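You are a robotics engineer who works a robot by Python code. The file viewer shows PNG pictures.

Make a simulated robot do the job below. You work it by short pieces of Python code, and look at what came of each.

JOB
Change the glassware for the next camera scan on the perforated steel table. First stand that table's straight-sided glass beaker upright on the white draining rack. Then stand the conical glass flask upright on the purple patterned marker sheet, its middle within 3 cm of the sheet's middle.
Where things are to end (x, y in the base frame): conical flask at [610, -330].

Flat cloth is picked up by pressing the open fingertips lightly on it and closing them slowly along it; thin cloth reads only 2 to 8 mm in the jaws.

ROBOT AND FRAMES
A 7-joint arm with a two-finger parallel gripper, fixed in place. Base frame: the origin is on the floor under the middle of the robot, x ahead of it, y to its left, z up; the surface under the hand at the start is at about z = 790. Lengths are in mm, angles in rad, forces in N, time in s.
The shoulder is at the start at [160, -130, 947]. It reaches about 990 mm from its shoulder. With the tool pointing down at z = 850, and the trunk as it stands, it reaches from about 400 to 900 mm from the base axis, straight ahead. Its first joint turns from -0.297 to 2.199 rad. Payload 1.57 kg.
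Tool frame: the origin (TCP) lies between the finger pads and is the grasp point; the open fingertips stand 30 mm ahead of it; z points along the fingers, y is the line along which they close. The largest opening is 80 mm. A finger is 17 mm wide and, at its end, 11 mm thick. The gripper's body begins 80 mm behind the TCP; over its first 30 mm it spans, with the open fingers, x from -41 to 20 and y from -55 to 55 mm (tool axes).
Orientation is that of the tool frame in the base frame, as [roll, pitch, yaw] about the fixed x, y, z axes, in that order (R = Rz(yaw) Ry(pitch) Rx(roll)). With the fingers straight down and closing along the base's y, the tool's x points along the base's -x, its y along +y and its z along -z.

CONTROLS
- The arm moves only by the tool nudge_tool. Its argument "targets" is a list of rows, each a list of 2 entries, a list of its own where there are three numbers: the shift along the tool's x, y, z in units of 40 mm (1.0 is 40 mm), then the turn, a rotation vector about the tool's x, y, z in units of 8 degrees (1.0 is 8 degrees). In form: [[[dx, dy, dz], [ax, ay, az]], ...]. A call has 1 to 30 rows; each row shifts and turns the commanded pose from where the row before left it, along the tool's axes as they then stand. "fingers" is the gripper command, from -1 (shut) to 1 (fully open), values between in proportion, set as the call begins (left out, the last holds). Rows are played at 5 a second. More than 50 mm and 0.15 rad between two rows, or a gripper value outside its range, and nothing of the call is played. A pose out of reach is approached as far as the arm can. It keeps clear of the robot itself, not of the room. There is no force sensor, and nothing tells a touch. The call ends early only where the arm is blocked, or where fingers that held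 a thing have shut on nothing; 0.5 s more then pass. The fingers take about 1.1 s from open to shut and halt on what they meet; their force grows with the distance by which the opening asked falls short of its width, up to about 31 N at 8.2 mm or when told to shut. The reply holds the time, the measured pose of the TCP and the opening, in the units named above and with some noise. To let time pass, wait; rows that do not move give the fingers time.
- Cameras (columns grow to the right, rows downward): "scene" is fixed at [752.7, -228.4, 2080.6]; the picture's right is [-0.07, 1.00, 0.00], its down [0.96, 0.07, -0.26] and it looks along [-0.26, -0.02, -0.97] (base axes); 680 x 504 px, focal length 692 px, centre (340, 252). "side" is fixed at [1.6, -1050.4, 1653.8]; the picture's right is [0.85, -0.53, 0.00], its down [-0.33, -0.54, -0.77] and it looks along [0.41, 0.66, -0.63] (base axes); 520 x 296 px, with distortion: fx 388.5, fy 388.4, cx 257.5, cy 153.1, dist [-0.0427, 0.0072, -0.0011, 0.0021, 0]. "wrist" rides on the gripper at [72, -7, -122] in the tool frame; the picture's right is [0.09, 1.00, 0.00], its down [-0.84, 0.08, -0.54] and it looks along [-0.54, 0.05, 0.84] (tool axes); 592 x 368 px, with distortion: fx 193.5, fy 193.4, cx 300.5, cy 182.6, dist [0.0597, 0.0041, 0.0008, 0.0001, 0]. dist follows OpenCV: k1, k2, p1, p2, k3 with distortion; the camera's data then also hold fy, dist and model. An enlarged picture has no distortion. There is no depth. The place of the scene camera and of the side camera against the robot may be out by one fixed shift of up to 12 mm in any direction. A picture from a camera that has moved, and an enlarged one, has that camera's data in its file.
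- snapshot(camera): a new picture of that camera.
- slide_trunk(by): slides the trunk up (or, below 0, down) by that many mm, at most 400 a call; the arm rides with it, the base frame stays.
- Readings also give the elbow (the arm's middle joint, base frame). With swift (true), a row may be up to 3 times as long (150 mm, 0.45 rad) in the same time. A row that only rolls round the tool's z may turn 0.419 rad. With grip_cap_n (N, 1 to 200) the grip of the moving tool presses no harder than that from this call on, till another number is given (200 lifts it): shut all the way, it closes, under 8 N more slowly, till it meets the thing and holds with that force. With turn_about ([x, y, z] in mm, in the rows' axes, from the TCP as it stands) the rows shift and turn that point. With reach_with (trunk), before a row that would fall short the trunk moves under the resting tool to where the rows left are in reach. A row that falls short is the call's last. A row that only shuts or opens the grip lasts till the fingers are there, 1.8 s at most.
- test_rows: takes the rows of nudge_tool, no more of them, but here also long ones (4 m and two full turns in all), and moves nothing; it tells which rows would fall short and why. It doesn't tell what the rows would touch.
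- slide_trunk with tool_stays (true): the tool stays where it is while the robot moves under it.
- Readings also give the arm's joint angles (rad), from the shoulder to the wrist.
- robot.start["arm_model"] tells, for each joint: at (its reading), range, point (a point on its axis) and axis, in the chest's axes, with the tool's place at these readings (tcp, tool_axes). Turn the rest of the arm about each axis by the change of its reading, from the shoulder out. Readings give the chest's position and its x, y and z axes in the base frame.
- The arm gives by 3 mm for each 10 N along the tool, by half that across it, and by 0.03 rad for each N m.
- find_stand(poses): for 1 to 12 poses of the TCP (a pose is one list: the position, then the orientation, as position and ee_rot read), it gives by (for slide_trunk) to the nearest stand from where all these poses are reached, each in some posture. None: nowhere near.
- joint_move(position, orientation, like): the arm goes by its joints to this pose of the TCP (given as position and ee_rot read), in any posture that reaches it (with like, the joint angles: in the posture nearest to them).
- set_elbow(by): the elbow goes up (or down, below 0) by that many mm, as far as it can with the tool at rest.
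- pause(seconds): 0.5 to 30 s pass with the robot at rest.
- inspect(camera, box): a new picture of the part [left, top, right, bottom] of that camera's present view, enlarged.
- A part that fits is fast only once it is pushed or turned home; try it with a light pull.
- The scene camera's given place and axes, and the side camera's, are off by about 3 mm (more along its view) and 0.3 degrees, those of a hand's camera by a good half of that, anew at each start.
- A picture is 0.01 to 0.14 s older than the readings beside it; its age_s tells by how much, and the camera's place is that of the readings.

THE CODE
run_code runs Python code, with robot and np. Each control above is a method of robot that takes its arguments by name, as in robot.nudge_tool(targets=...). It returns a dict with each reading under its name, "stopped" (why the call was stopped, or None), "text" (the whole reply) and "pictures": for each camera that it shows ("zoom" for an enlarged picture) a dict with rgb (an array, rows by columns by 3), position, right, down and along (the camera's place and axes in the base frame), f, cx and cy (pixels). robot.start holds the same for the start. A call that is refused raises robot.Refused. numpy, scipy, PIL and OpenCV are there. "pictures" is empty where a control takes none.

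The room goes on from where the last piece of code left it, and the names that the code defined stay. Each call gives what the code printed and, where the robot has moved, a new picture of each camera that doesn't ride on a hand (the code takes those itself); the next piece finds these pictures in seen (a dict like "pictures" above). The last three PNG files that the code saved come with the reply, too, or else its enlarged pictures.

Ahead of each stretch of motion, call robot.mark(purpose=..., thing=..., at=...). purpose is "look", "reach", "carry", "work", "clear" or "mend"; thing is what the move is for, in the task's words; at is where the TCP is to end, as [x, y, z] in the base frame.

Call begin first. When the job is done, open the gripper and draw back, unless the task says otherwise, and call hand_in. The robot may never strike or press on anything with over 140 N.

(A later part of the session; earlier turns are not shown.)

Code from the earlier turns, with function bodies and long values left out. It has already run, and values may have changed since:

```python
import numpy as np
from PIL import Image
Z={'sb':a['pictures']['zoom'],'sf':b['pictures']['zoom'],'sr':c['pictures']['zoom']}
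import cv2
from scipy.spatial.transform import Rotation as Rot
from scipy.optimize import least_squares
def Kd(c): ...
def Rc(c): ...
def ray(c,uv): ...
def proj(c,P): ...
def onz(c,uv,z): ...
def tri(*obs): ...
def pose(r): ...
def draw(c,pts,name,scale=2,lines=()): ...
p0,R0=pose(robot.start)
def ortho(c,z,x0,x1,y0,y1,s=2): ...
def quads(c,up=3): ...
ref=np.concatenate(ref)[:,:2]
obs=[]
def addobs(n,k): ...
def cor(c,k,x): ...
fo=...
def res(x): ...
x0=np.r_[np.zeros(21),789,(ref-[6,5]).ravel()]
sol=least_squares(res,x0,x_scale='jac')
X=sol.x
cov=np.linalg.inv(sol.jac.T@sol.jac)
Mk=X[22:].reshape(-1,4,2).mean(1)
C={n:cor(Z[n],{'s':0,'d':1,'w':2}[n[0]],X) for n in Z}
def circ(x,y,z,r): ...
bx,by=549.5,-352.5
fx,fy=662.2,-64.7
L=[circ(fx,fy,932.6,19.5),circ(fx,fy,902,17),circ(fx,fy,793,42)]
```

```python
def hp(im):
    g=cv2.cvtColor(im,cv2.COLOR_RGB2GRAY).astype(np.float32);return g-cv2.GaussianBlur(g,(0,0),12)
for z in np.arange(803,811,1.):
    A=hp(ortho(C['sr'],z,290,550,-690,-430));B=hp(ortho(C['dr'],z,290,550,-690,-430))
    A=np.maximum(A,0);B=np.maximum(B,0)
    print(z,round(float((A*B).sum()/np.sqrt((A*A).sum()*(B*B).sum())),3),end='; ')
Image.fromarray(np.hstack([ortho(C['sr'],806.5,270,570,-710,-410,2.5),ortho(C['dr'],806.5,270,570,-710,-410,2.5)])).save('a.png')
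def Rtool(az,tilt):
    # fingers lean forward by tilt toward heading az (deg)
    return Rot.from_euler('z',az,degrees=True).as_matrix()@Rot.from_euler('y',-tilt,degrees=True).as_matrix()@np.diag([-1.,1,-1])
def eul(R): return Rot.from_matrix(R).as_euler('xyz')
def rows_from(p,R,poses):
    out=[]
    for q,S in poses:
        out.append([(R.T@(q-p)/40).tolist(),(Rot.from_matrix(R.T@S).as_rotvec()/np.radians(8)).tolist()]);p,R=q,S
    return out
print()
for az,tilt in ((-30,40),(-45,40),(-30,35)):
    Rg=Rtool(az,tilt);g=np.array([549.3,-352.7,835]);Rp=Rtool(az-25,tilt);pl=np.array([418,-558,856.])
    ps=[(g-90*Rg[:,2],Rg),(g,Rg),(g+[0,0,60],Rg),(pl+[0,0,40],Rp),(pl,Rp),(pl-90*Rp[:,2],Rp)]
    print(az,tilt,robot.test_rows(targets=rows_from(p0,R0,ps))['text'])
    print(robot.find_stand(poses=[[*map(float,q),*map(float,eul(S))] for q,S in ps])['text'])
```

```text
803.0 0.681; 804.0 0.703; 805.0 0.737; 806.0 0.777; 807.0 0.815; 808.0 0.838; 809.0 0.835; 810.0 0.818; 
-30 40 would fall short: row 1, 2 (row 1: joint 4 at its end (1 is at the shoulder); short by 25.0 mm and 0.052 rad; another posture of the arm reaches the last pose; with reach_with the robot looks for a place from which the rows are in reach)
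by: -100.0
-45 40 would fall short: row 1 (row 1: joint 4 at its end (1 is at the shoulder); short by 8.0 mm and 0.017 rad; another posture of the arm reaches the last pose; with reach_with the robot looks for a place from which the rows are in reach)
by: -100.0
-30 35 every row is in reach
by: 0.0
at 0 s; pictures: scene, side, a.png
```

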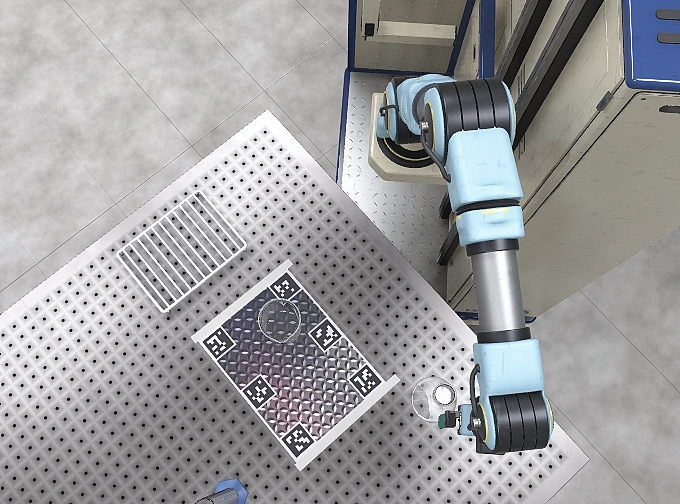

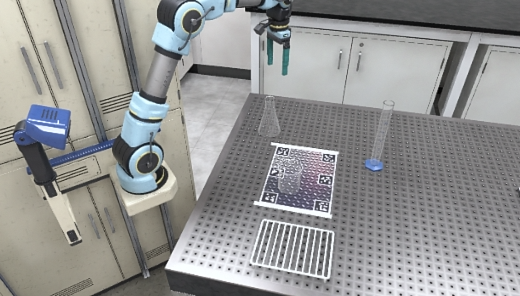

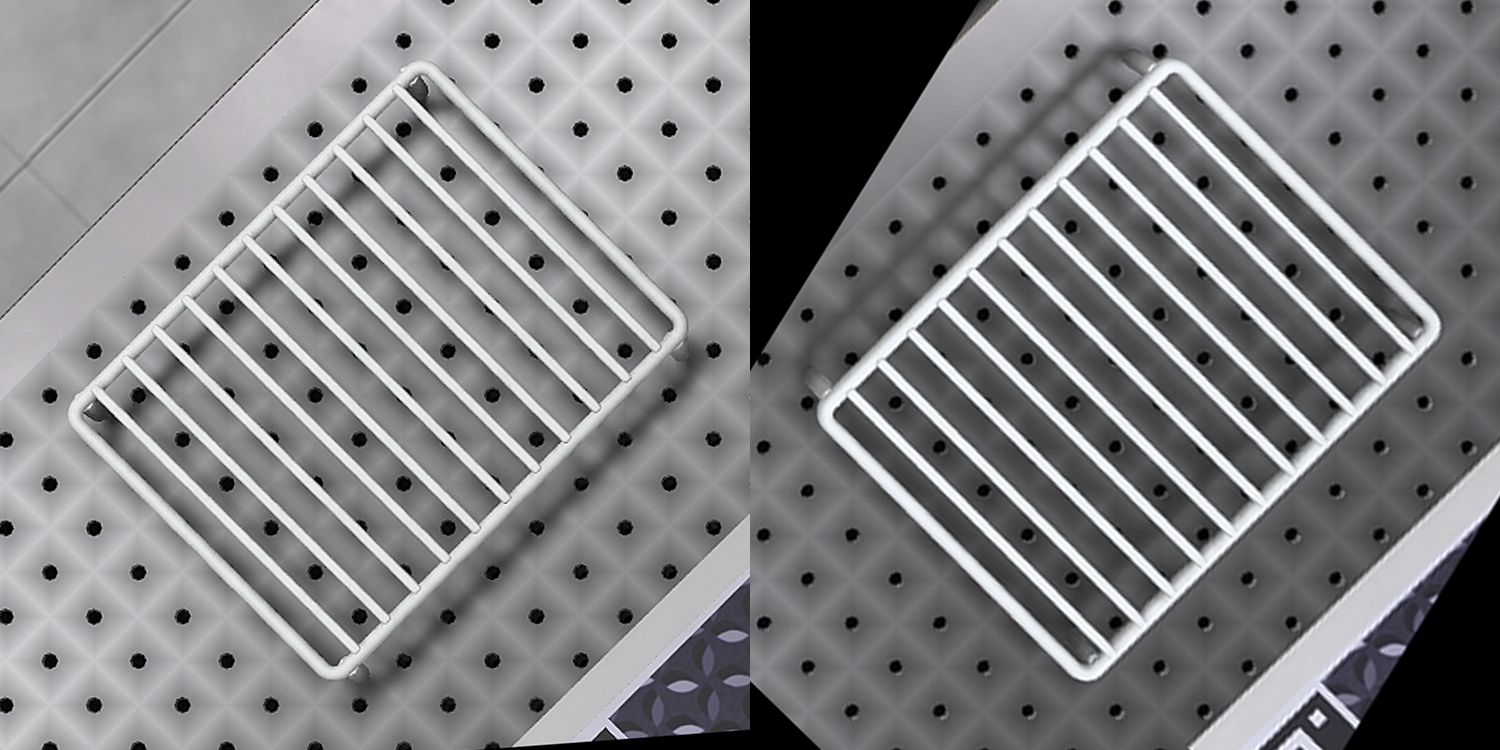

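```python
from scipy.special import comb
def bez(ctrl,n=400):
    ctrl=np.array(ctrl,float);k=len(ctrl)-1;t=np.linspace(0,1,n)[:,None]
    return sum(comb(k,i)*t**i*(1-t)**(k-i)*ctrl[i] for i in range(k+1))
def path(ctrl,Ra,Rb,n,r0=0.,r1=1.):
    P=bez(ctrl);s=np.r_[0,np.cumsum(np.linalg.norm(np.diff(P,axis=0),axis=1))];s/=s[-1]
    rv=Rot.from_matrix(Ra.T@Rb).as_rotvec();out=[]
    for i in range(1,n+1):
        t=i/n;e=t*t*(3-2*t);f=np.clip((e-r0)/(r1-r0),0,1)
        out.append((np.array([np.interp(e,s,P[:,j]) for j in range(3)]),Ra@Rot.from_rotvec(rv*f).as_matrix()))
    return out
def stats(rows):
    a=np.array(rows);return len(rows),(np.linalg.norm(a[:,0],axis=1).max()*40).round(1),(np.linalg.norm(a[:,1],axis=1).max()*np.radians(8)).round(3)
cur=[p0.copy(),R0.copy()]
def go(ps,**kw):
    rows=rows_from(cur[0],cur[1],ps);print(stats(rows))
    r=robot.nudge_tool(targets=rows,**kw);cur[0],cur[1]=ps[-1]
    p,R=pose(r);print(r['text']);print('stopped',r['stopped'],'err',(p-cur[0]).round(1),Rot.from_matrix(R@cur[1].T).as_rotvec().round(4));return r
Rg=Rtool(-45,35);g=np.array([549.3,-352.7,833]);pre=g-95*Rg[:,2]
ps=path([p0,pre-30*Rg[:,2]+[25,0,70],pre],R0,Rg,15,0,.95)
t=robot.test_rows(targets=rows_from(p0,R0,ps+[(g,Rg)]))['text'];print(t,stats(rows_from(p0,R0,ps)))
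if 'every row' in t:
    robot.mark(purpose='reach',thing='glass beaker',at=g.tolist())
    r=go(ps,fingers=1)
    Z['w2']=robot.snapshot(camera='wrist')['pictures']['wrist']
    Z['w3']=robot.inspect(camera='wrist',box=[160,40,440,215])['pictures']['zoom']
    L=[circ(549.3,-352.7,875,37.6),circ(549.3,-352.7,790,34)]
    draw(cor(Z['w2'],2,X),[],'a.png',2,L);draw(cor(Z['w3'],2,X),[],'b.png',2,L)
```

```text
every row is in reach (15, np.float64(38.4), np.float64(0.104))
(15, np.float64(38.4), np.float64(0.104))
clock: 3.5
position: [510.3, -312.1, 911.5]
ee_rot: [-3.141, 0.612, 2.361]
width: 79.6
joint angles: [0.391, -0.044, 0.051, 2.513, -1.162, 0.269, 1.517]
elbow: [178.9, -136.3, 1352.4]
joints allow a turn about the tool's z of: [1.396, -4.538]
trunk travel left (down, up): [-522.0, 268.0]
chest position: [161.4, 0.5, 946.8]
chest axes: [[1.0, 0.0, -0.0003], [0.0, 1.0, -0.0001], [0.0003, 0.0001, 1.0]]
stopped None err [-0.5  2.1  0.7] [-0.0011 -0.0005  0.0045]
at 4 s; pictures: scene, side, a.png, b.png
```

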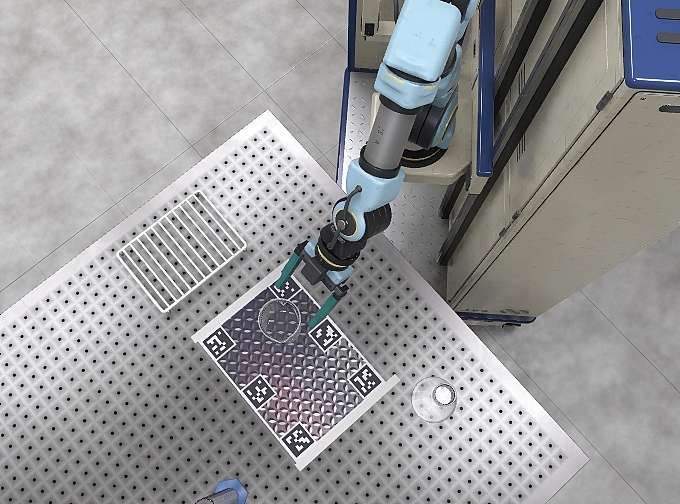

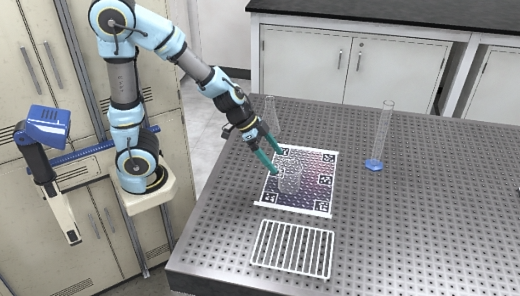

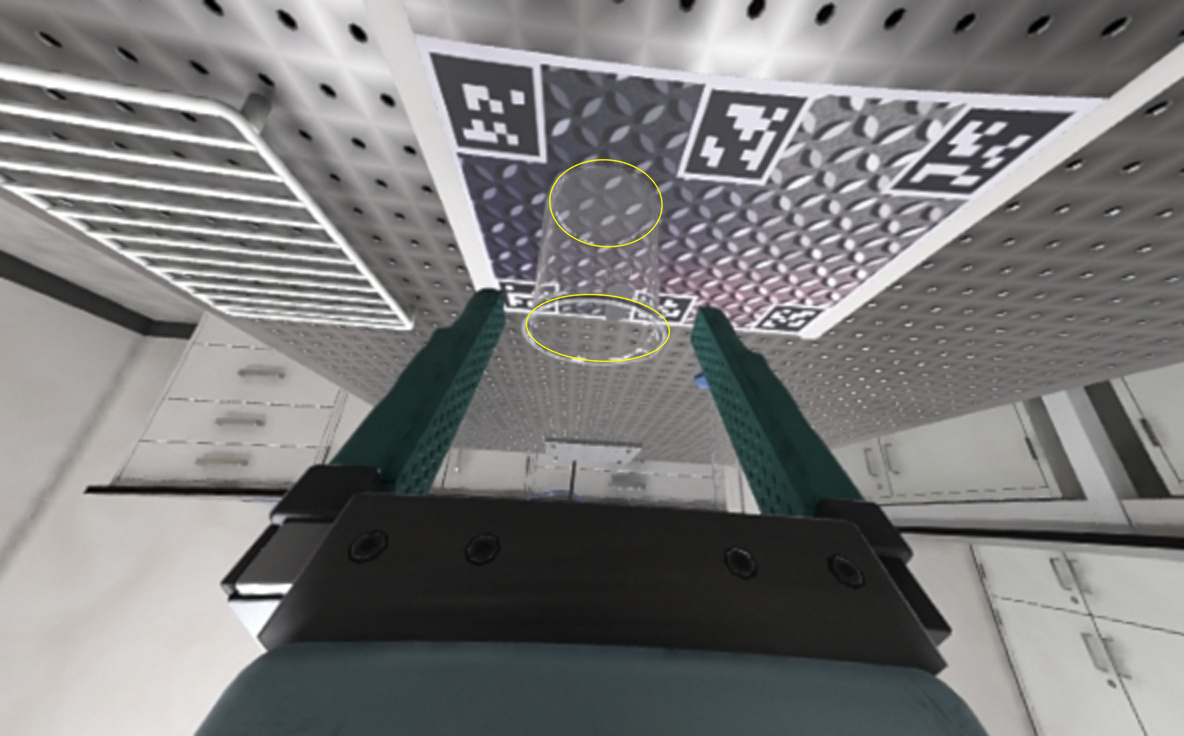

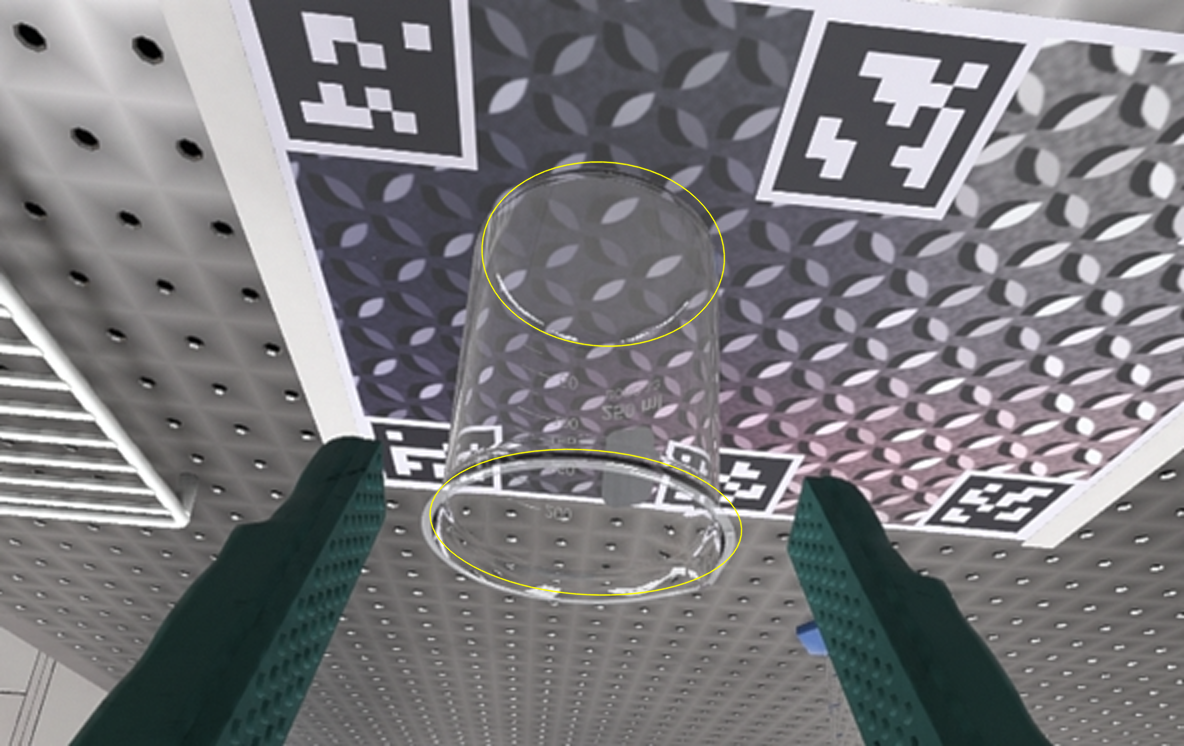

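```python
r=robot.snapshot(camera='wrist');print(r['text'],r.keys())
w=r['pictures']['wrist'];print(w['position'],Z['w2']['position'],Z['w3']['position'])
# tool pose from the camera's pose
Mt=Rc(Z['w0'])@R0; ct=R0.T@(Z['w0']['position']-p0)
def toolpose(c):
    R=Rc(c).T@Mt;return c['position']-R@ct,R
p,R=toolpose(Z['w3']);print(p,p-cur[0],Rot.from_matrix(R@cur[1].T).as_rotvec())
c=cor(Z['w3'],2,X)
print('rim',tri((c,(579/2,527/2)),(C['sb'],(338,249)),(C['db'],(261,102))))
def intool(c,uv,zt):
    o,v=ray(c,uv);o=R.T@(o-p);v=R.T@v;return o+v*(zt-o[2])/v[2]
print([intool(c,np.array(u)/2,29).round(1) for u in ((379,441),(386,510),(805,478),(787,548))])
b_=onz(c,(579/2,527/2),876.5);print(b_,R.T@(b_-p))
print('rack wire end',tri((cor(Z['w2'],2,X),(250/2,147/2)),(C['sr'],(529,251)),(C['dr'],(175,56))))
for u in ((465,157),(773,190),(938,205),(1025,43),(828,20)):
    w_=onz(c,np.array(u)/2,X[21]);P=X[22:].reshape(-1,2);print((w_[:2]-P[np.linalg.norm(P-w_[:2],axis=1).argmin()]).round(1))
```

```text
taken dict_keys(['stopped', 'text', 'taken', 'pictures'])
[ 413.4 -225.7  970.2] [ 413.4 -225.7  970.2] [ 413.4 -225.7  970.2]
[ 507.1201 -314.2554  911.8451] [-3.6498 -0.0854  1.0257] [-0.0028  0.0001  0.0027]
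rim (array([ 548.9, -352.7,  874. ]), [1.2, 0.7, 0.7])
[array([  8.3, -38.6,  29. ]), array([ -5.9, -37.9,  29. ]), array([ 8.2, 42.3, 29. ]), array([-7.2, 42.2, 29. ])]
[ 543.9008 -349.6249  876.5   ] [-21.4069   0.9349  58.2578]
rack wire end (array([ 408.3, -448.6,  809. ]), [1.9, 2.4, 1.3])
[ 0.2 -1.7]
[-0.1 -2. ]
[-0.3 -1.1]
[-0.6 -1.9]
[-0.5 -1.9]
at 4 s; pictures: none, as the robot has not moved
```

```python
print(Z['w0']['position'],Z['w1']['position'],ct)
p1=np.array([510.3,-312.1,911.5]);R1=Rot.from_euler('xyz',[-3.141,0.612,2.361]).as_matrix()
print(R1.T@(Z['w3']['position']-p1))
am=robot.start['arm_model']
def fk(q,ch=(161.4,.5,946.8)):
    T=np.eye(4)
    for i in range(7):
        a=np.array(am['axis'][i]);a=a/np.linalg.norm(a);o=np.array(am['point'][i]);S=Rot.from_rotvec(a*(q[i]-am['at'][i])).as_matrix()
        U=np.eye(4);U[:3,:3]=S;U[:3,3]=o-S@o;T=T@U
    return T[:3,:3]@am['tcp']+T[:3,3]+ch
print(fk([0.391,-0.044,0.051,2.513,-1.162,0.269,1.517]),fk(am['at']),cur[0])
Z['sh2']=robot.inspect(camera='scene',box=[250,255,350,355])['pictures']['zoom']
Z['dh2']=robot.inspect(camera='side',box=[245,135,315,200])['pictures']['zoom']
tips=[p1+R1@np.array([x,s*y,30]) for s in (1,-1) for y in (39.8,50.8) for x in (-8.5,8.5)]
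L=[np.array([p1+R1@np.array([-8.5,s*39.8,z]) for z in (-50,30)]) for s in (1,-1)]
draw(cor(Z['sh2'],0,X),tips,'a.png',2,L);draw(cor(Z['dh2'],1,X),tips,'b.png',3,L)
```

```text
[ 637.2  -39.8 1174. ] [ 637.2  -39.8 1174. ] [  71.8802   -3.4296 -121.8699]
[  72.3926   -6.8743 -122.5248]
[ 511.0565 -312.05    912.0474] [ 709.5  -35.2 1053.3] [ 510.7699 -314.1699  910.8194]
at 4 s; pictures: a.png, b.png
```

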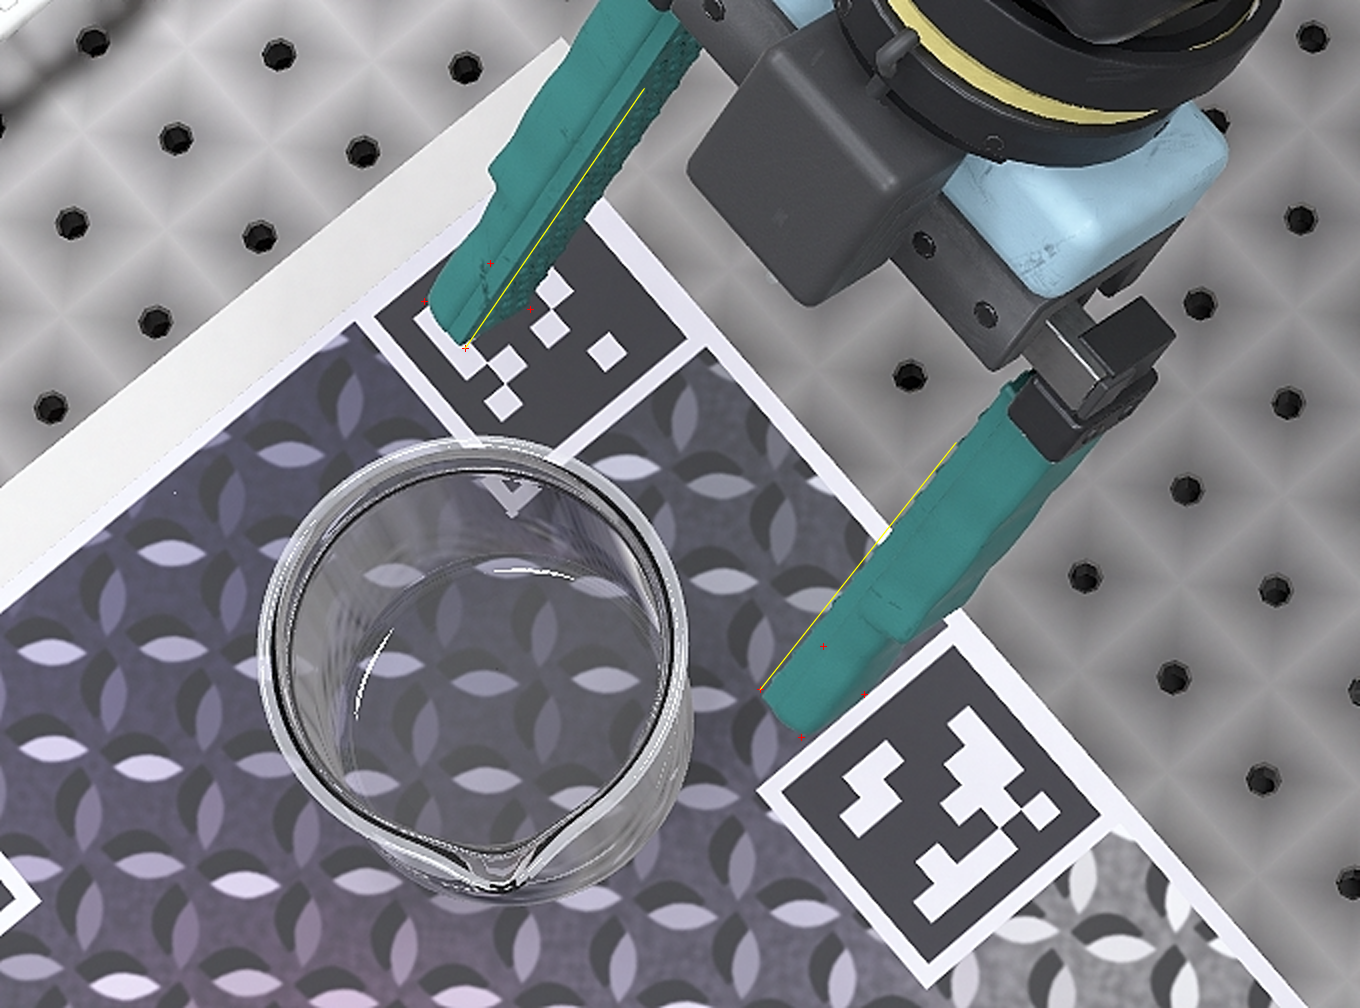

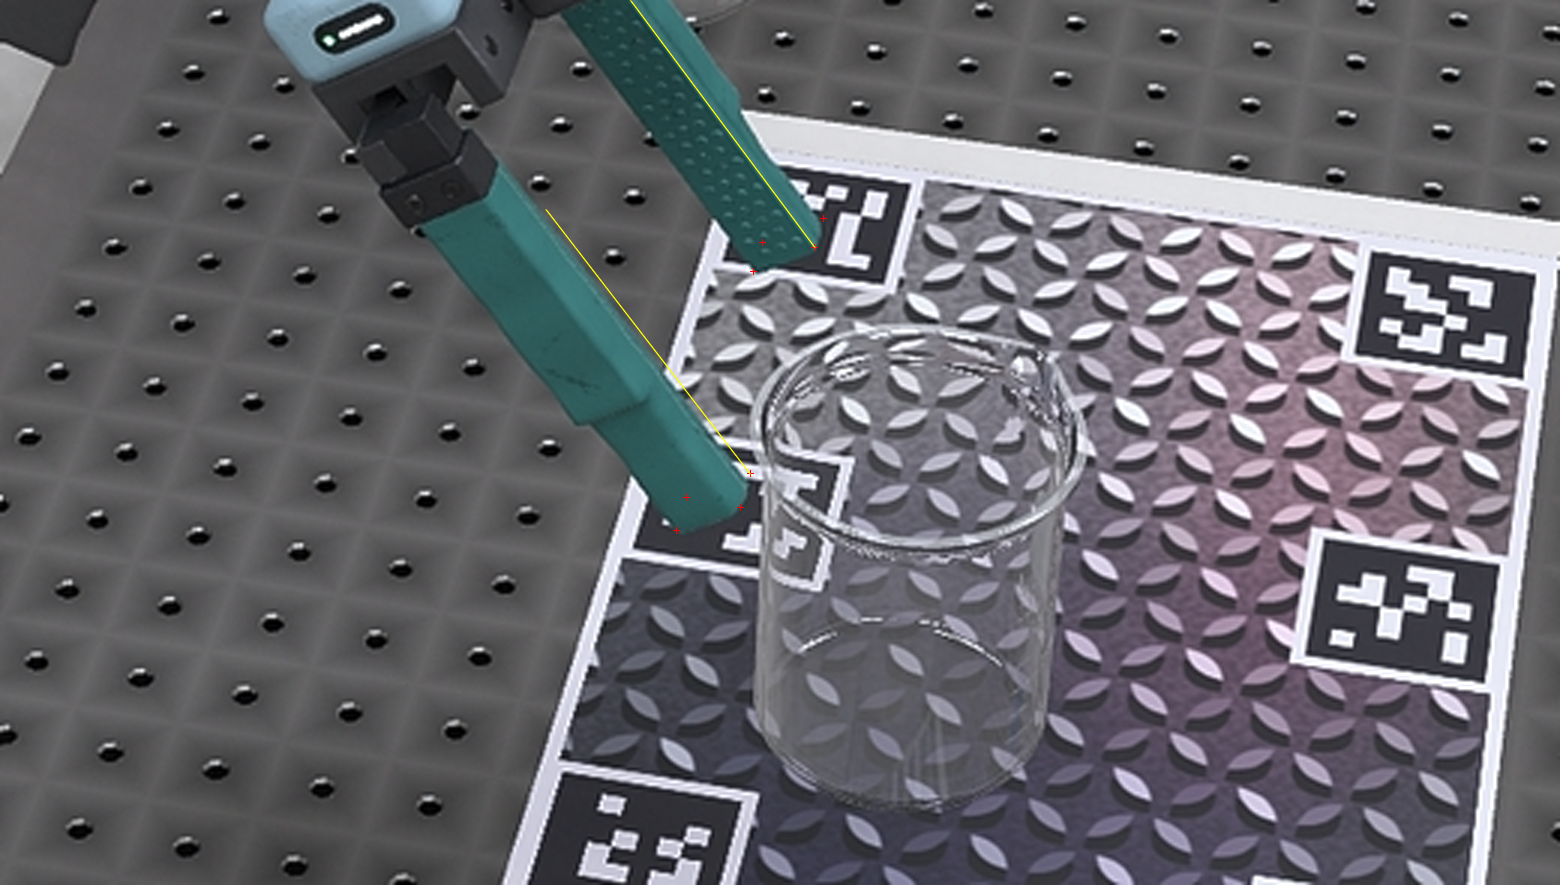

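```python
cur[0]=p1.copy()
g=np.array([549.1,-352.9,833.])
robot.mark(purpose='reach',thing='glass beaker',at=g.tolist())
r=go(path([cur[0],g],Rg,Rg,7))
p,R=pose(r)
if r['stopped'] is None and np.linalg.norm(p-g)<3.5:
    r=go([(g,Rg)],fingers=-1,grip_cap_n=18)
pg,Rgm=pose(r)
Z['w4']=robot.inspect(camera='wrist',box=[160,90,440,265])['pictures']['zoom']
Z['dh3']=robot.inspect(camera='side',box=[245,135,325,205])['pictures']['zoom']
L=[circ(549.3,-352.7,875,37.6),circ(549.3,-352.7,790,34)]
draw(cor(Z['w4'],2,X),[],'a.png',2,L);draw(cor(Z['dh3'],1,X),[],'b.png',2,L)
```

```text
(7, np.float64(20.6), np.float64(0.0))
clock: 5.9
position: [548.4, -354.0, 833.0]
ee_rot: [-3.141, 0.612, 2.361]
width: 79.6
joint angles: [0.522, 0.258, 0.11, 2.452, -2.138, 0.276, 2.443]
elbow: [286.4, -193.4, 1323.9]
joints allow a turn about the tool's z of: [0.698, -6.109]
trunk travel left (down, up): [-522.0, 268.0]
chest position: [161.5, 0.4, 946.7]
chest axes: [[1.0, 0.0, -0.0004], [0.0, 1.0, 0.0], [0.0004, 0.0, 1.0]]
stopped None err [-0.7 -1.1  0. ] [-0.0011 -0.0005  0.0045]
(1, np.float64(0.0), np.float64(0.0))
clock: 6.9
position: [548.3, -354.1, 832.9]
ee_rot: [-3.137, 0.609, 2.358]
width: 67.3
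joint angles: [0.517, 0.26, 0.106, 2.452, -2.126, 0.276, 2.436]
elbow: [286.4, -193.4, 1323.9]
joints allow a turn about the tool's z of: [0.698, -6.109]
trunk travel left (down, up): [-522.0, 268.0]
chest position: [161.5, 0.4, 946.7]
chest axes: [[1.0, 0.0, -0.0004], [0.0, 1.0, 0.0], [0.0004, 0.0, 1.0]]
stopped None err [-0.8 -1.2 -0.1] [-0.0013  0.004  -0.0008]
at 7 s; pictures: scene, side, a.png, b.png
```

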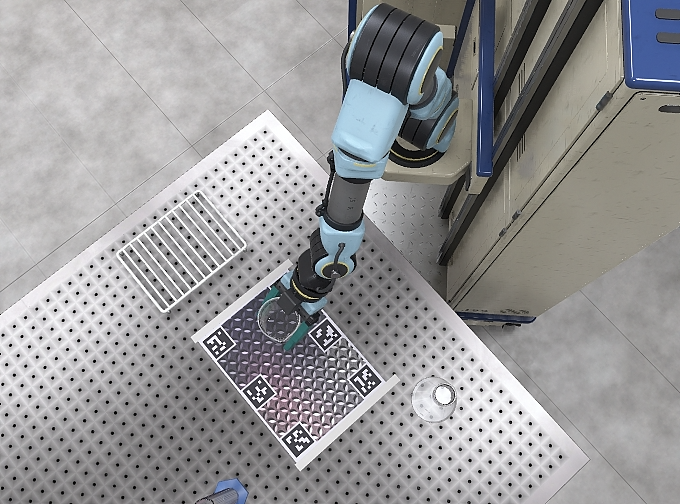

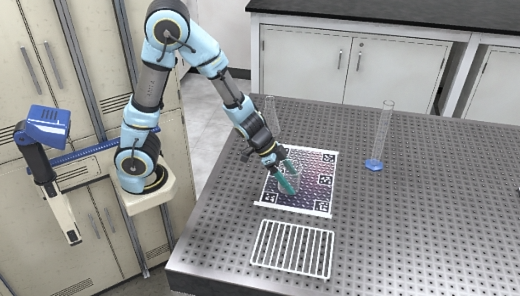

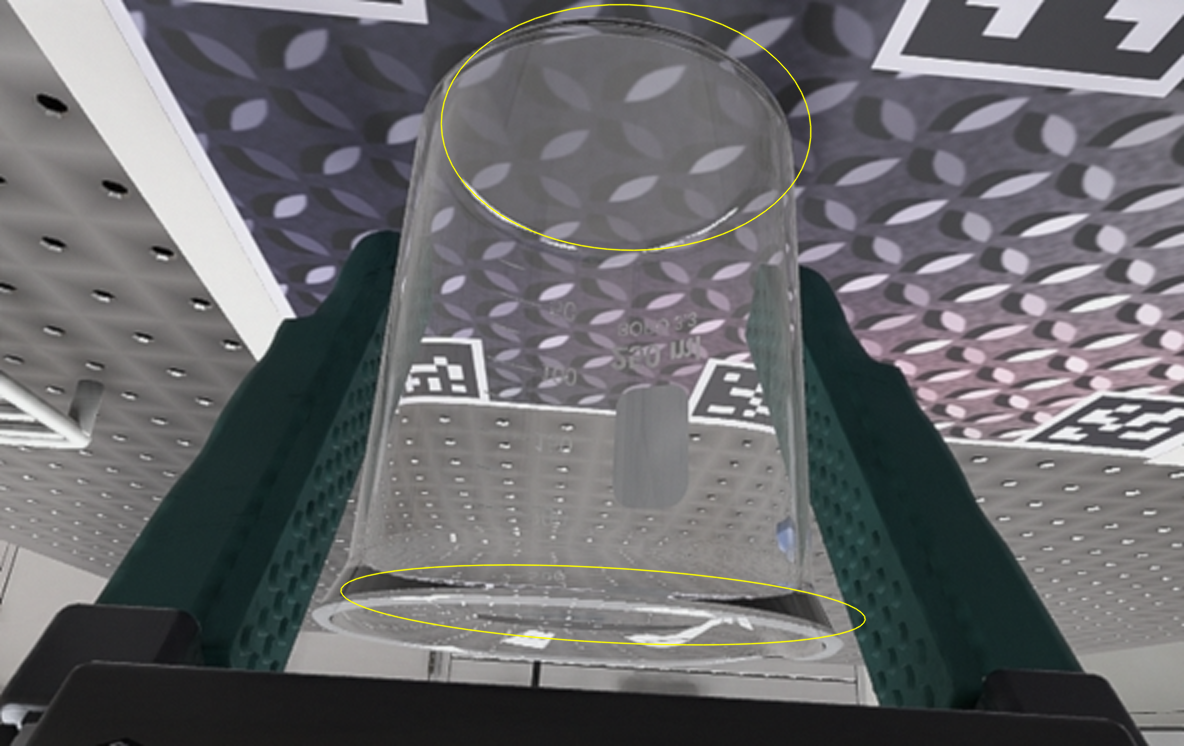

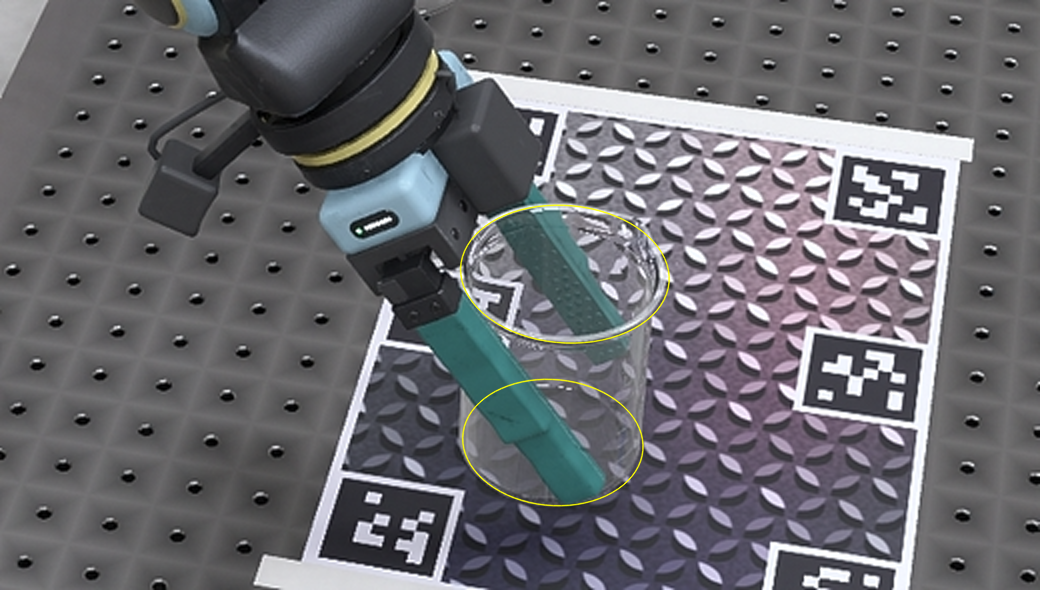

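```python
Rp=Rtool(-77,35);pl=np.array([418.5,-558.3,854.7])
ps=path([g,g+[0,0,85],pl+[0,0,70],pl+[0,0,50],pl+[0,0,4]],Rg,Rp,17,.08,.88)[:-1]+[(pl+[0,0,3.2],Rp),(pl+[0,0,1.2],Rp),(pl,Rp)]
print(np.array([q for q,_ in ps]).round(0))
t=robot.test_rows(targets=rows_from(cur[0],cur[1],ps+[(pl-95*Rp[:,2],Rp)]))['text'];print(t,stats(rows_from(cur[0],cur[1],ps)))
if 'every row' in t:
    robot.mark(purpose='carry',thing='glass beaker',at=pl.tolist())
    r=go(ps)
    Z['w5']=robot.inspect(camera='wrist',box=[160,90,440,265])['pictures']['zoom']
    Z['dh4']=robot.inspect(camera='side',box=[245,195,345,280])['pictures']['zoom']
    Z['sh4']=robot.inspect(camera='scene',box=[125,190,235,300])['pictures']['zoom']
    L=[circ(418,-558.8,897.3,37.6),circ(418,-558.8,812.3,34)]
    draw(cor(Z['w5'],2,X),[],'a.png',2);draw(cor(Z['dh4'],1,X),[],'b.png',3,L);draw(cor(Z['sh4'],0,X),[],'c.png',2,L)
```

```text
[[ 549. -353.  836.]
 [ 548. -354.  844.]
 [ 545. -359.  856.]
 [ 539. -370.  869.]
 [ 529. -384.  880.]
 [ 518. -402.  890.]
 [ 505. -423.  897.]
 [ 491. -444.  903.]
 [ 477. -467.  907.]
 [ 463. -489.  908.]
 [ 449. -510.  907.]
 [ 437. -530.  904.]
 [ 426. -546.  896.]
 [ 420. -556.  883.]
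 [ 419. -558.  870.]
 [ 419. -558.  862.]
 [ 418. -558.  858.]
 [ 418. -558.  856.]
 [ 418. -558.  855.]]
every row is in reach (19, np.float64(26.7), np.float64(0.062))
(19, np.float64(26.7), np.float64(0.062))
clock: 11.2
position: [417.7, -559.7, 855.7]
ee_rot: [-3.137, 0.608, 1.799]
width: 67.2
joint angles: [0.4, 0.353, -0.604, 2.274, -1.302, 0.045, 1.716]
elbow: [306.0, -216.4, 1315.4]
joints allow a turn about the tool's z of: [5.411, -6.283]
trunk travel left (down, up): [-522.0, 268.0]
chest position: [161.5, 0.2, 946.5]
chest axes: [[1.0, 0.0, -0.0004], [0.0, 1.0, 0.0002], [0.0004, -0.0002, 1.0]]
stopped None err [-0.8 -1.4  1. ] [ 0.0019  0.0043 -0.0013]
at 11 s; pictures: scene, side, a.png, b.png, c.png
```

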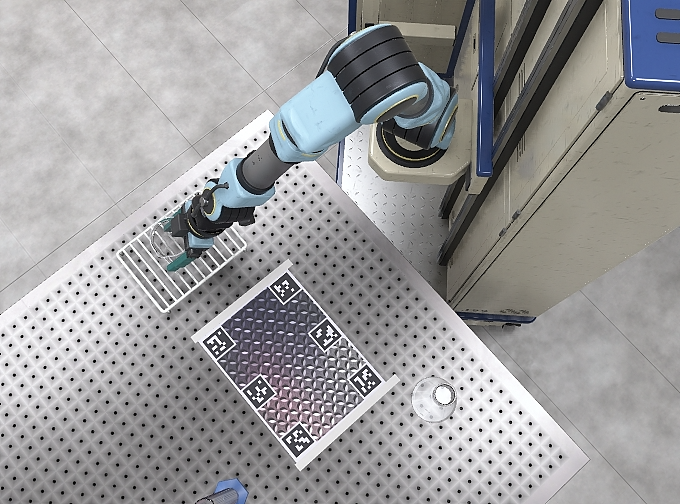

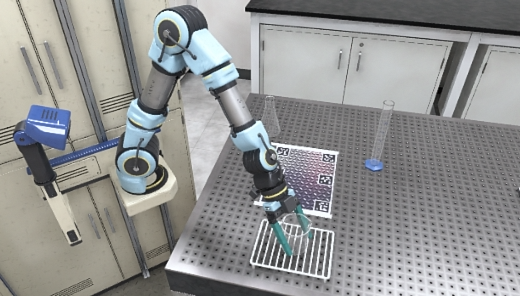

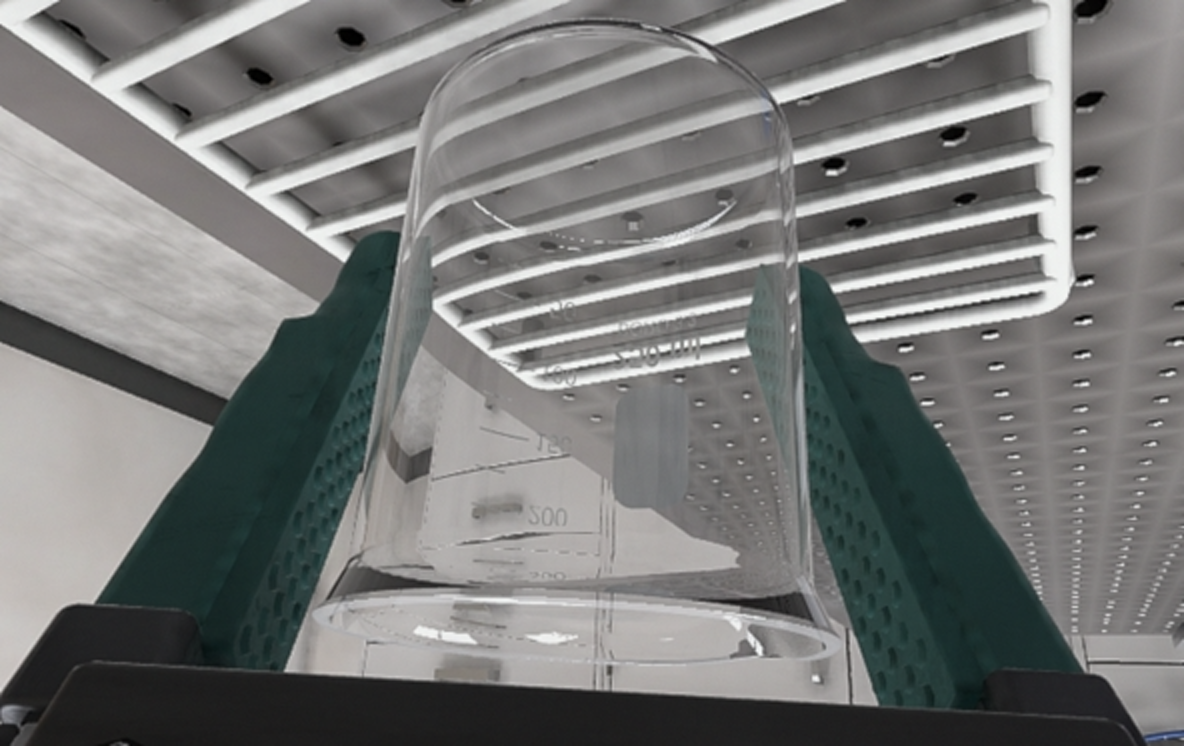

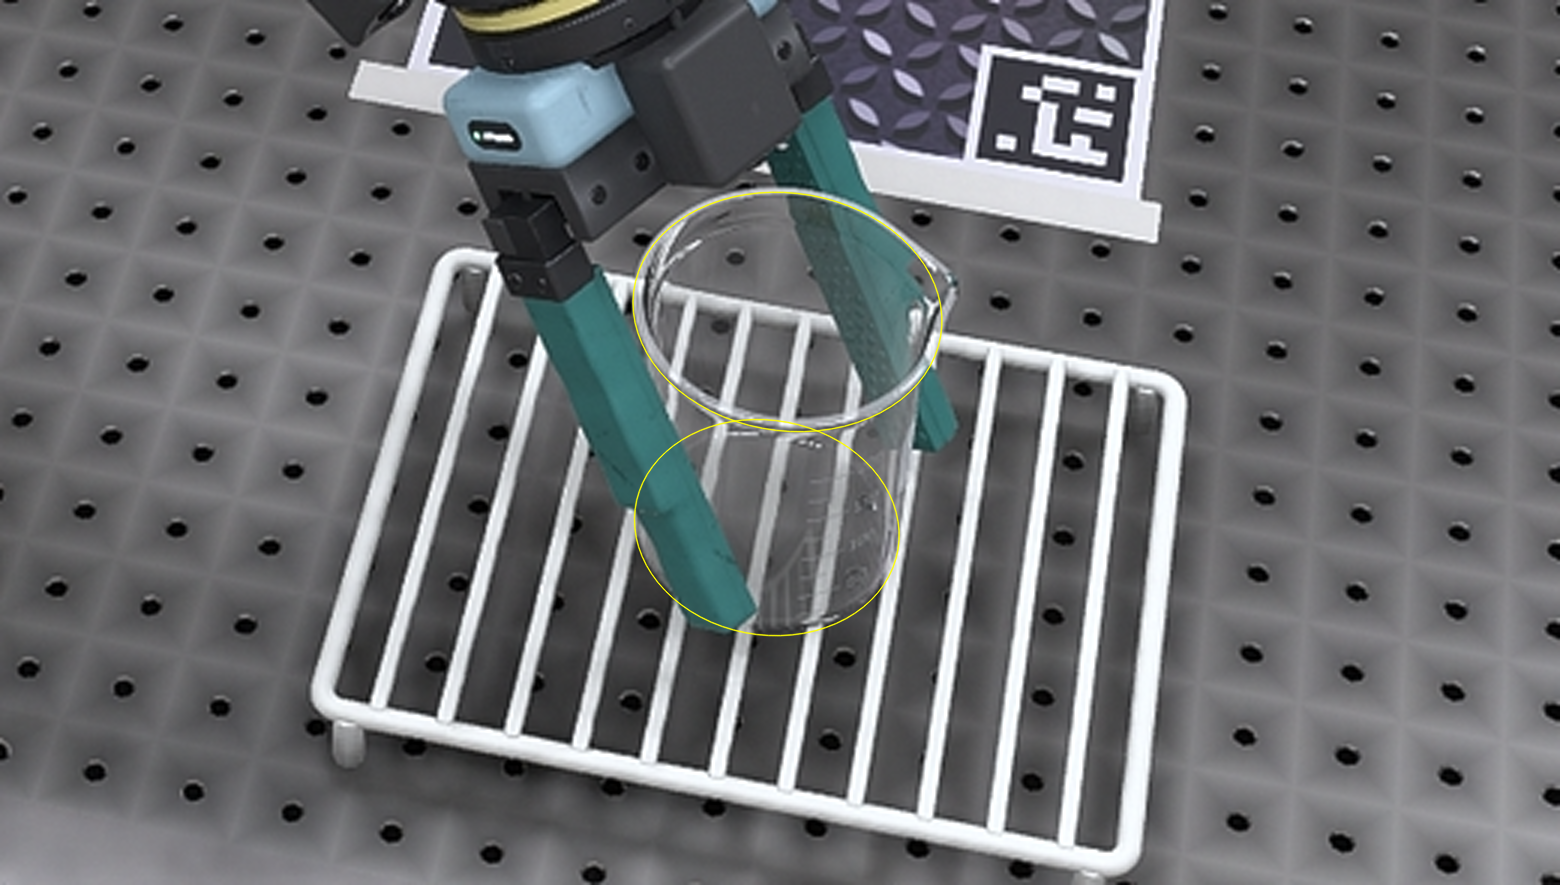

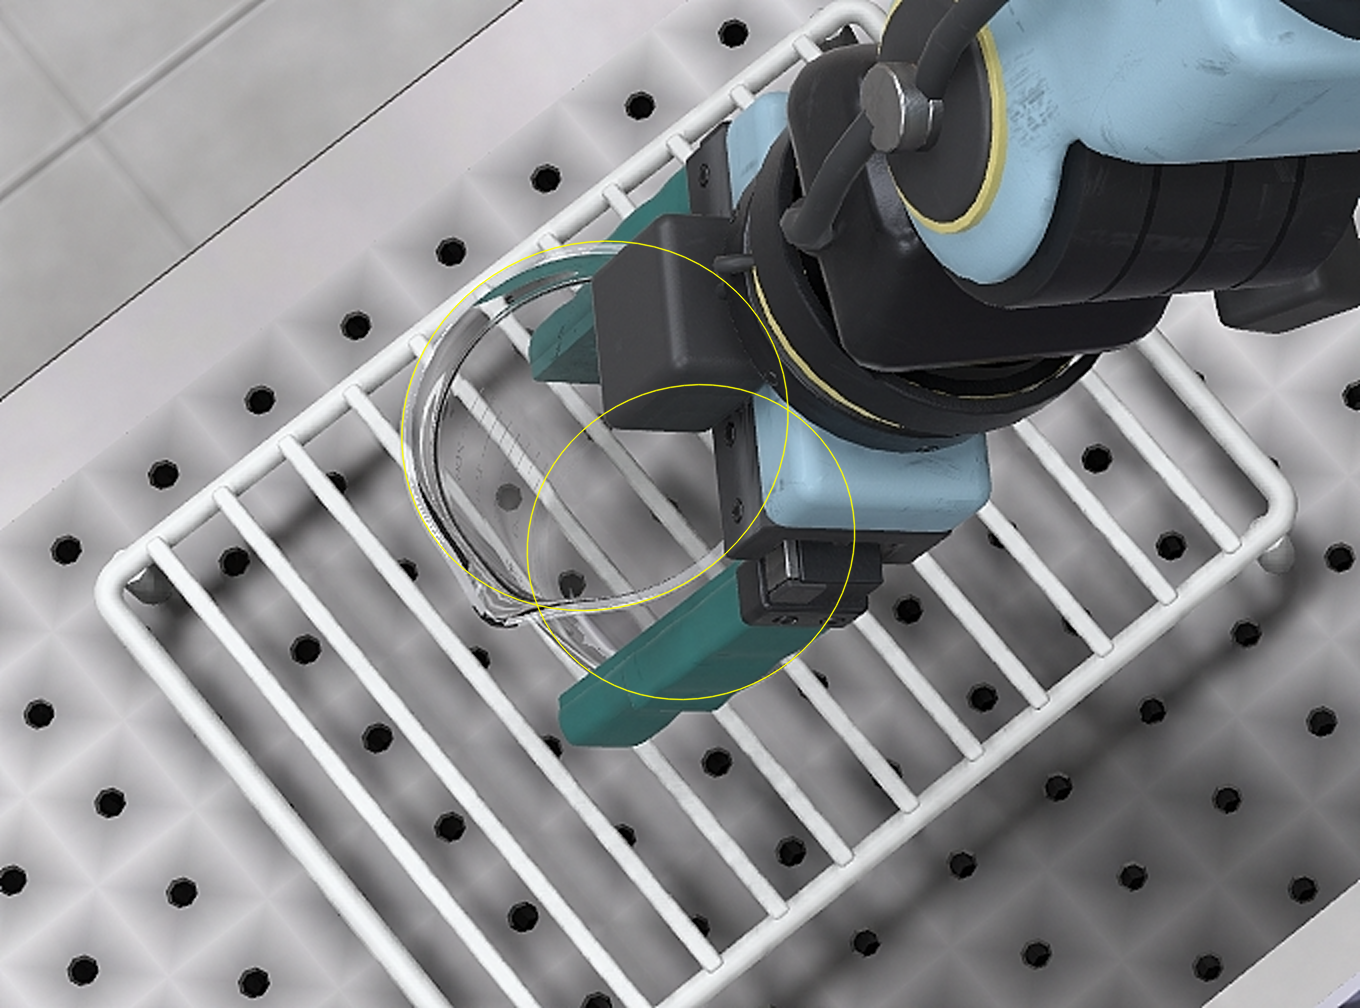

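```python
c4=cor(Z['sh4'],0,X)
left=[(803,40),(738,90),(675,140),(610,190),(546,238),(482,290),(416,340),(351,390),(286,440),(221,492),(155,542)]
right=[(1235,548),(1171,598),(1106,650),(1041,702),(977,755),(912,807),(847,860),(781,912),(715,967)]
Lw=np.array([onz(c4,np.array(u)/2,808.4) for u in left]);Rw=np.array([onz(c4,np.array(u)/2,808.4) for u in right])
c5=cor(Z['w5'],2,X)
print((proj(c5,Lw)*2).round(0).tolist());print((proj(c5,Rw)*2).round(0).tolist())
W=np.vstack([Lw,Rw]);U=proj(c5,W)*2
m=np.array([(98,80),(180,137),(250,187),(308,230),(1045,13),(1048,88),(1050,150),(1052,203),(1052,247)])
idx=[np.linalg.norm(U-u,axis=1).argmin() for u in m]
s=least_squares(lambda d:(proj(c5,W[idx]+d)*2-m).ravel(),np.zeros(3));print('rack shift',s.x,s.fun.round(0))
c_=cor(Z['w4'],2,X);W=np.c_[X[22:].reshape(-1,2),np.full(24,X[21])];U=proj(c_,W)*2
m=np.array([(893,55),(1160,81),(413,10),(1043,433),(1143,447)])
idx=[np.linalg.norm(U-u,axis=1).argmin() for u in m]
s=least_squares(lambda d:(proj(c_,W[idx]+d)*2-m).ravel(),np.zeros(3));print('sheet shift',s.x,s.fun.round(0))
print(c5['position'],c_['position'])
```

```text
[[-100.0, -86.0], [21.0, 3.0], [119.0, 73.0], [200.0, 133.0], [266.0, 181.0], [326.0, 224.0], [376.0, 261.0], [420.0, 293.0], [458.0, 321.0], [493.0, 346.0], [523.0, 368.0]]
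[[1050.0, -955.0], [1051.0, -613.0], [1054.0, -381.0], [1056.0, -217.0], [1061.0, -95.0], [1061.0, 0.0], [1063.0, 76.0], [1063.0, 139.0], [1066.0, 192.0]]
rack shift [-2.9735 -0.7399  3.49  ] [ -2.   7.  -0.   9.  -2.   7.   2.   6.  -0.   3.   1.   3.  -0.   3.
   1.   2.   1. -42.]
sheet shift [ 1.803  -2.1216  0.2276] [ 11.   1.  -2.   0.  -0.  -5. -18.   6.  -1.   1.]
[ 381.6776 -437.322   913.6889] [ 452.4045 -269.6445  891.9932]
at 11 s; pictures: none, as the robot has not moved
```

```python
W=np.vstack([Lw,Rw]);U=proj(c5,W)*2
m=np.array([(98,80),(180,137),(250,187),(308,230),(1045,13),(1048,88),(1050,150),(1052,203)])
idx=[np.linalg.norm(U-u,axis=1).argmin() for u in m]
s=least_squares(lambda d:(proj(c5,W[idx]+d)*2-m).ravel(),np.zeros(3));print('rack shift',s.x,s.fun.round(0))
W=np.c_[X[22:].reshape(-1,2),np.full(24,X[21])]
draw(c_,W+[0,-2.5,0.5],'a.png',2)
```

```text
rack shift [-3.0007 -0.6273  2.4818] [-1.  2.  1.  4. -1.  3.  3.  2. -1. -3. -0. -2. -1. -2.  1. -2.]
at 11 s; pictures: a.png
```

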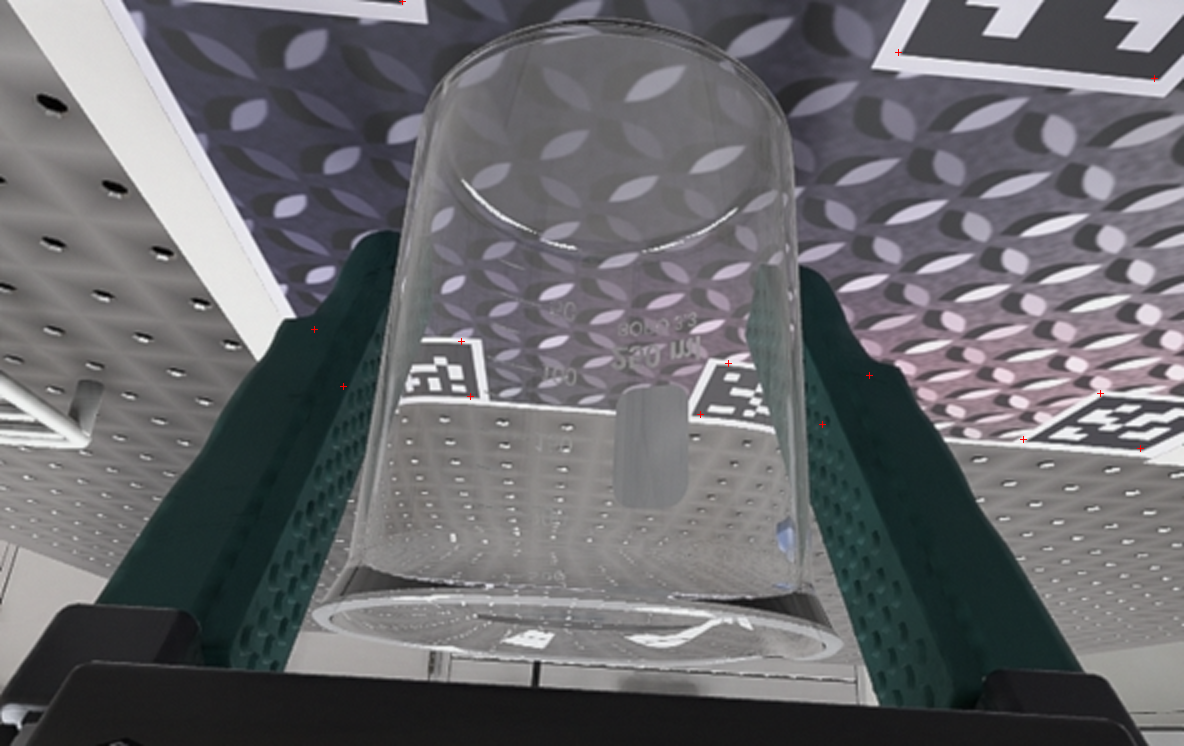

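```python
back=pl-100*Rp[:,2]+[0,0,6]
Rf=Rtool(0,0);fg=np.array([662.2,-65.0,929.]);fpre=fg+[0,0,62]
ps1=path([pl,pl-50*Rp[:,2],back],Rp,Rp,6)
ps2=path([back,back+[0,70,80],fpre+[-15,-40,55],fpre],Rp,Rf,21,0.02,.93)
t=robot.test_rows(targets=rows_from(cur[0],cur[1],ps1+ps2+[(fg,Rf)]))['text'];print(t,stats(rows_from(cur[0],cur[1],ps1+ps2)))
print(np.array([q for q,_ in ps2]).round(0)[-8:])
if 'every row' in t:
    robot.mark(purpose='clear',thing='glass beaker',at=back.tolist())
    r=go([(pl,Rp)],fingers=1)
    if r['width']>78:
        r=go(ps1)
        if r['stopped'] is None and np.linalg.norm(pose(r)[0]-back)<6:
            robot.mark(purpose='reach',thing='conical glass flask',at=fg.tolist())
            r=go(ps2)
            pf,Rfm=pose(r)
            Z['w6']=robot.inspect(camera='wrist',box=[180,70,420,220])['pictures']['zoom']
            Z['dh5']=robot.inspect(camera='side',box=[245,195,345,280])['pictures']['zoom']
            Z['dh6']=robot.inspect(camera='side',box=[225,55,315,143])['pictures']['zoom']
            L=[circ(662.2,-64.8,932.6,19.5),circ(662.2,-64.8,793,42)]
            tips=[pf+Rfm@np.array([x,s*y,30]) for s in (1,-1) for y in (39.8,50.8) for x in (-8.5,8.5)]
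            draw(cor(Z['w6'],2,X),tips,'a.png',2,L);draw(cor(Z['dh5'],1,X),[],'b.png',2,[circ(418,-558.8,897.3,37.6)]);draw(cor(Z['dh6'],1,X),tips,'c.png',3,L)
```

```text
every row is in reach (27, np.float64(37.8), np.float64(0.114))
[[ 592. -176. 1021.]
 [ 610. -149. 1019.]
 [ 626. -125. 1016.]
 [ 640. -104. 1011.]
 [ 650.  -87. 1006.]
 [ 658.  -74. 1000.]
 [ 661.  -67.  994.]
 [ 662.  -65.  991.]]
(1, np.float64(0.0), np.float64(0.0))
clock: 11.8
position: [418.3, -559.2, 855.3]
ee_rot: [-3.138, 0.609, 1.802]
width: 80.0
joint angles: [0.394, 0.353, -0.609, 2.276, -1.3, 0.044, 1.714]
elbow: [307.7, -214.3, 1313.8]
joints allow a turn about the tool's z of: [5.411, -6.283]
trunk travel left (down, up): [-522.0, 268.0]
chest position: [161.5, 0.3, 946.3]
chest axes: [[1.0, 0.0, -0.0004], [0.0, 1.0, 0.0001], [0.0004, -0.0001, 1.0]]
stopped None err [-0.2 -0.9  0.6] [0.0011 0.0033 0.0023]
(6, np.float64(25.3), np.float64(0.0))
clock: 13.4
position: [405.6, -502.4, 942.6]
ee_rot: [-3.138, 0.609, 1.802]
width: 80.0
joint angles: [0.627, 0.017, -0.227, 2.325, -0.843, 0.365, 1.22]
elbow: [190.5, -163.9, 1349.1]
joints allow a turn about the tool's z of: [1.745, -4.189]
trunk travel left (down, up): [-522.0, 268.0]
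chest position: [161.4, 0.4, 946.7]
chest axes: [[1.0, 0.0, -0.0003], [0.0, 1.0, 0.0], [0.0003, 0.0, 1.0]]
stopped None err [ 0.  0. -0.] [0.0011 0.0033 0.0023]
(21, np.float64(37.8), np.float64(0.114))
clock: 18.0
position: [662.3, -67.0, 990.3]
ee_rot: [-3.141, -0.002, -3.14]
width: 80.0
joint angles: [0.04, 0.319, 0.213, 1.651, -0.073, 1.182, 0.19]
elbow: [321.1, -128.4, 1317.3]
joints allow a turn about the tool's z of: [2.793, -4.014]
trunk travel left (down, up): [-522.0, 268.0]
chest position: [161.6, 0.6, 946.7]
chest axes: [[1.0, 0.0, -0.0005], [0.0, 1.0, -0.0002], [0.0005, 0.0002, 1.0]]
stopped None err [ 0.1 -2.  -0.7] [-0.0006  0.002   0.0016]
at 18 s; pictures: scene, side, a.png, b.png, c.png
```

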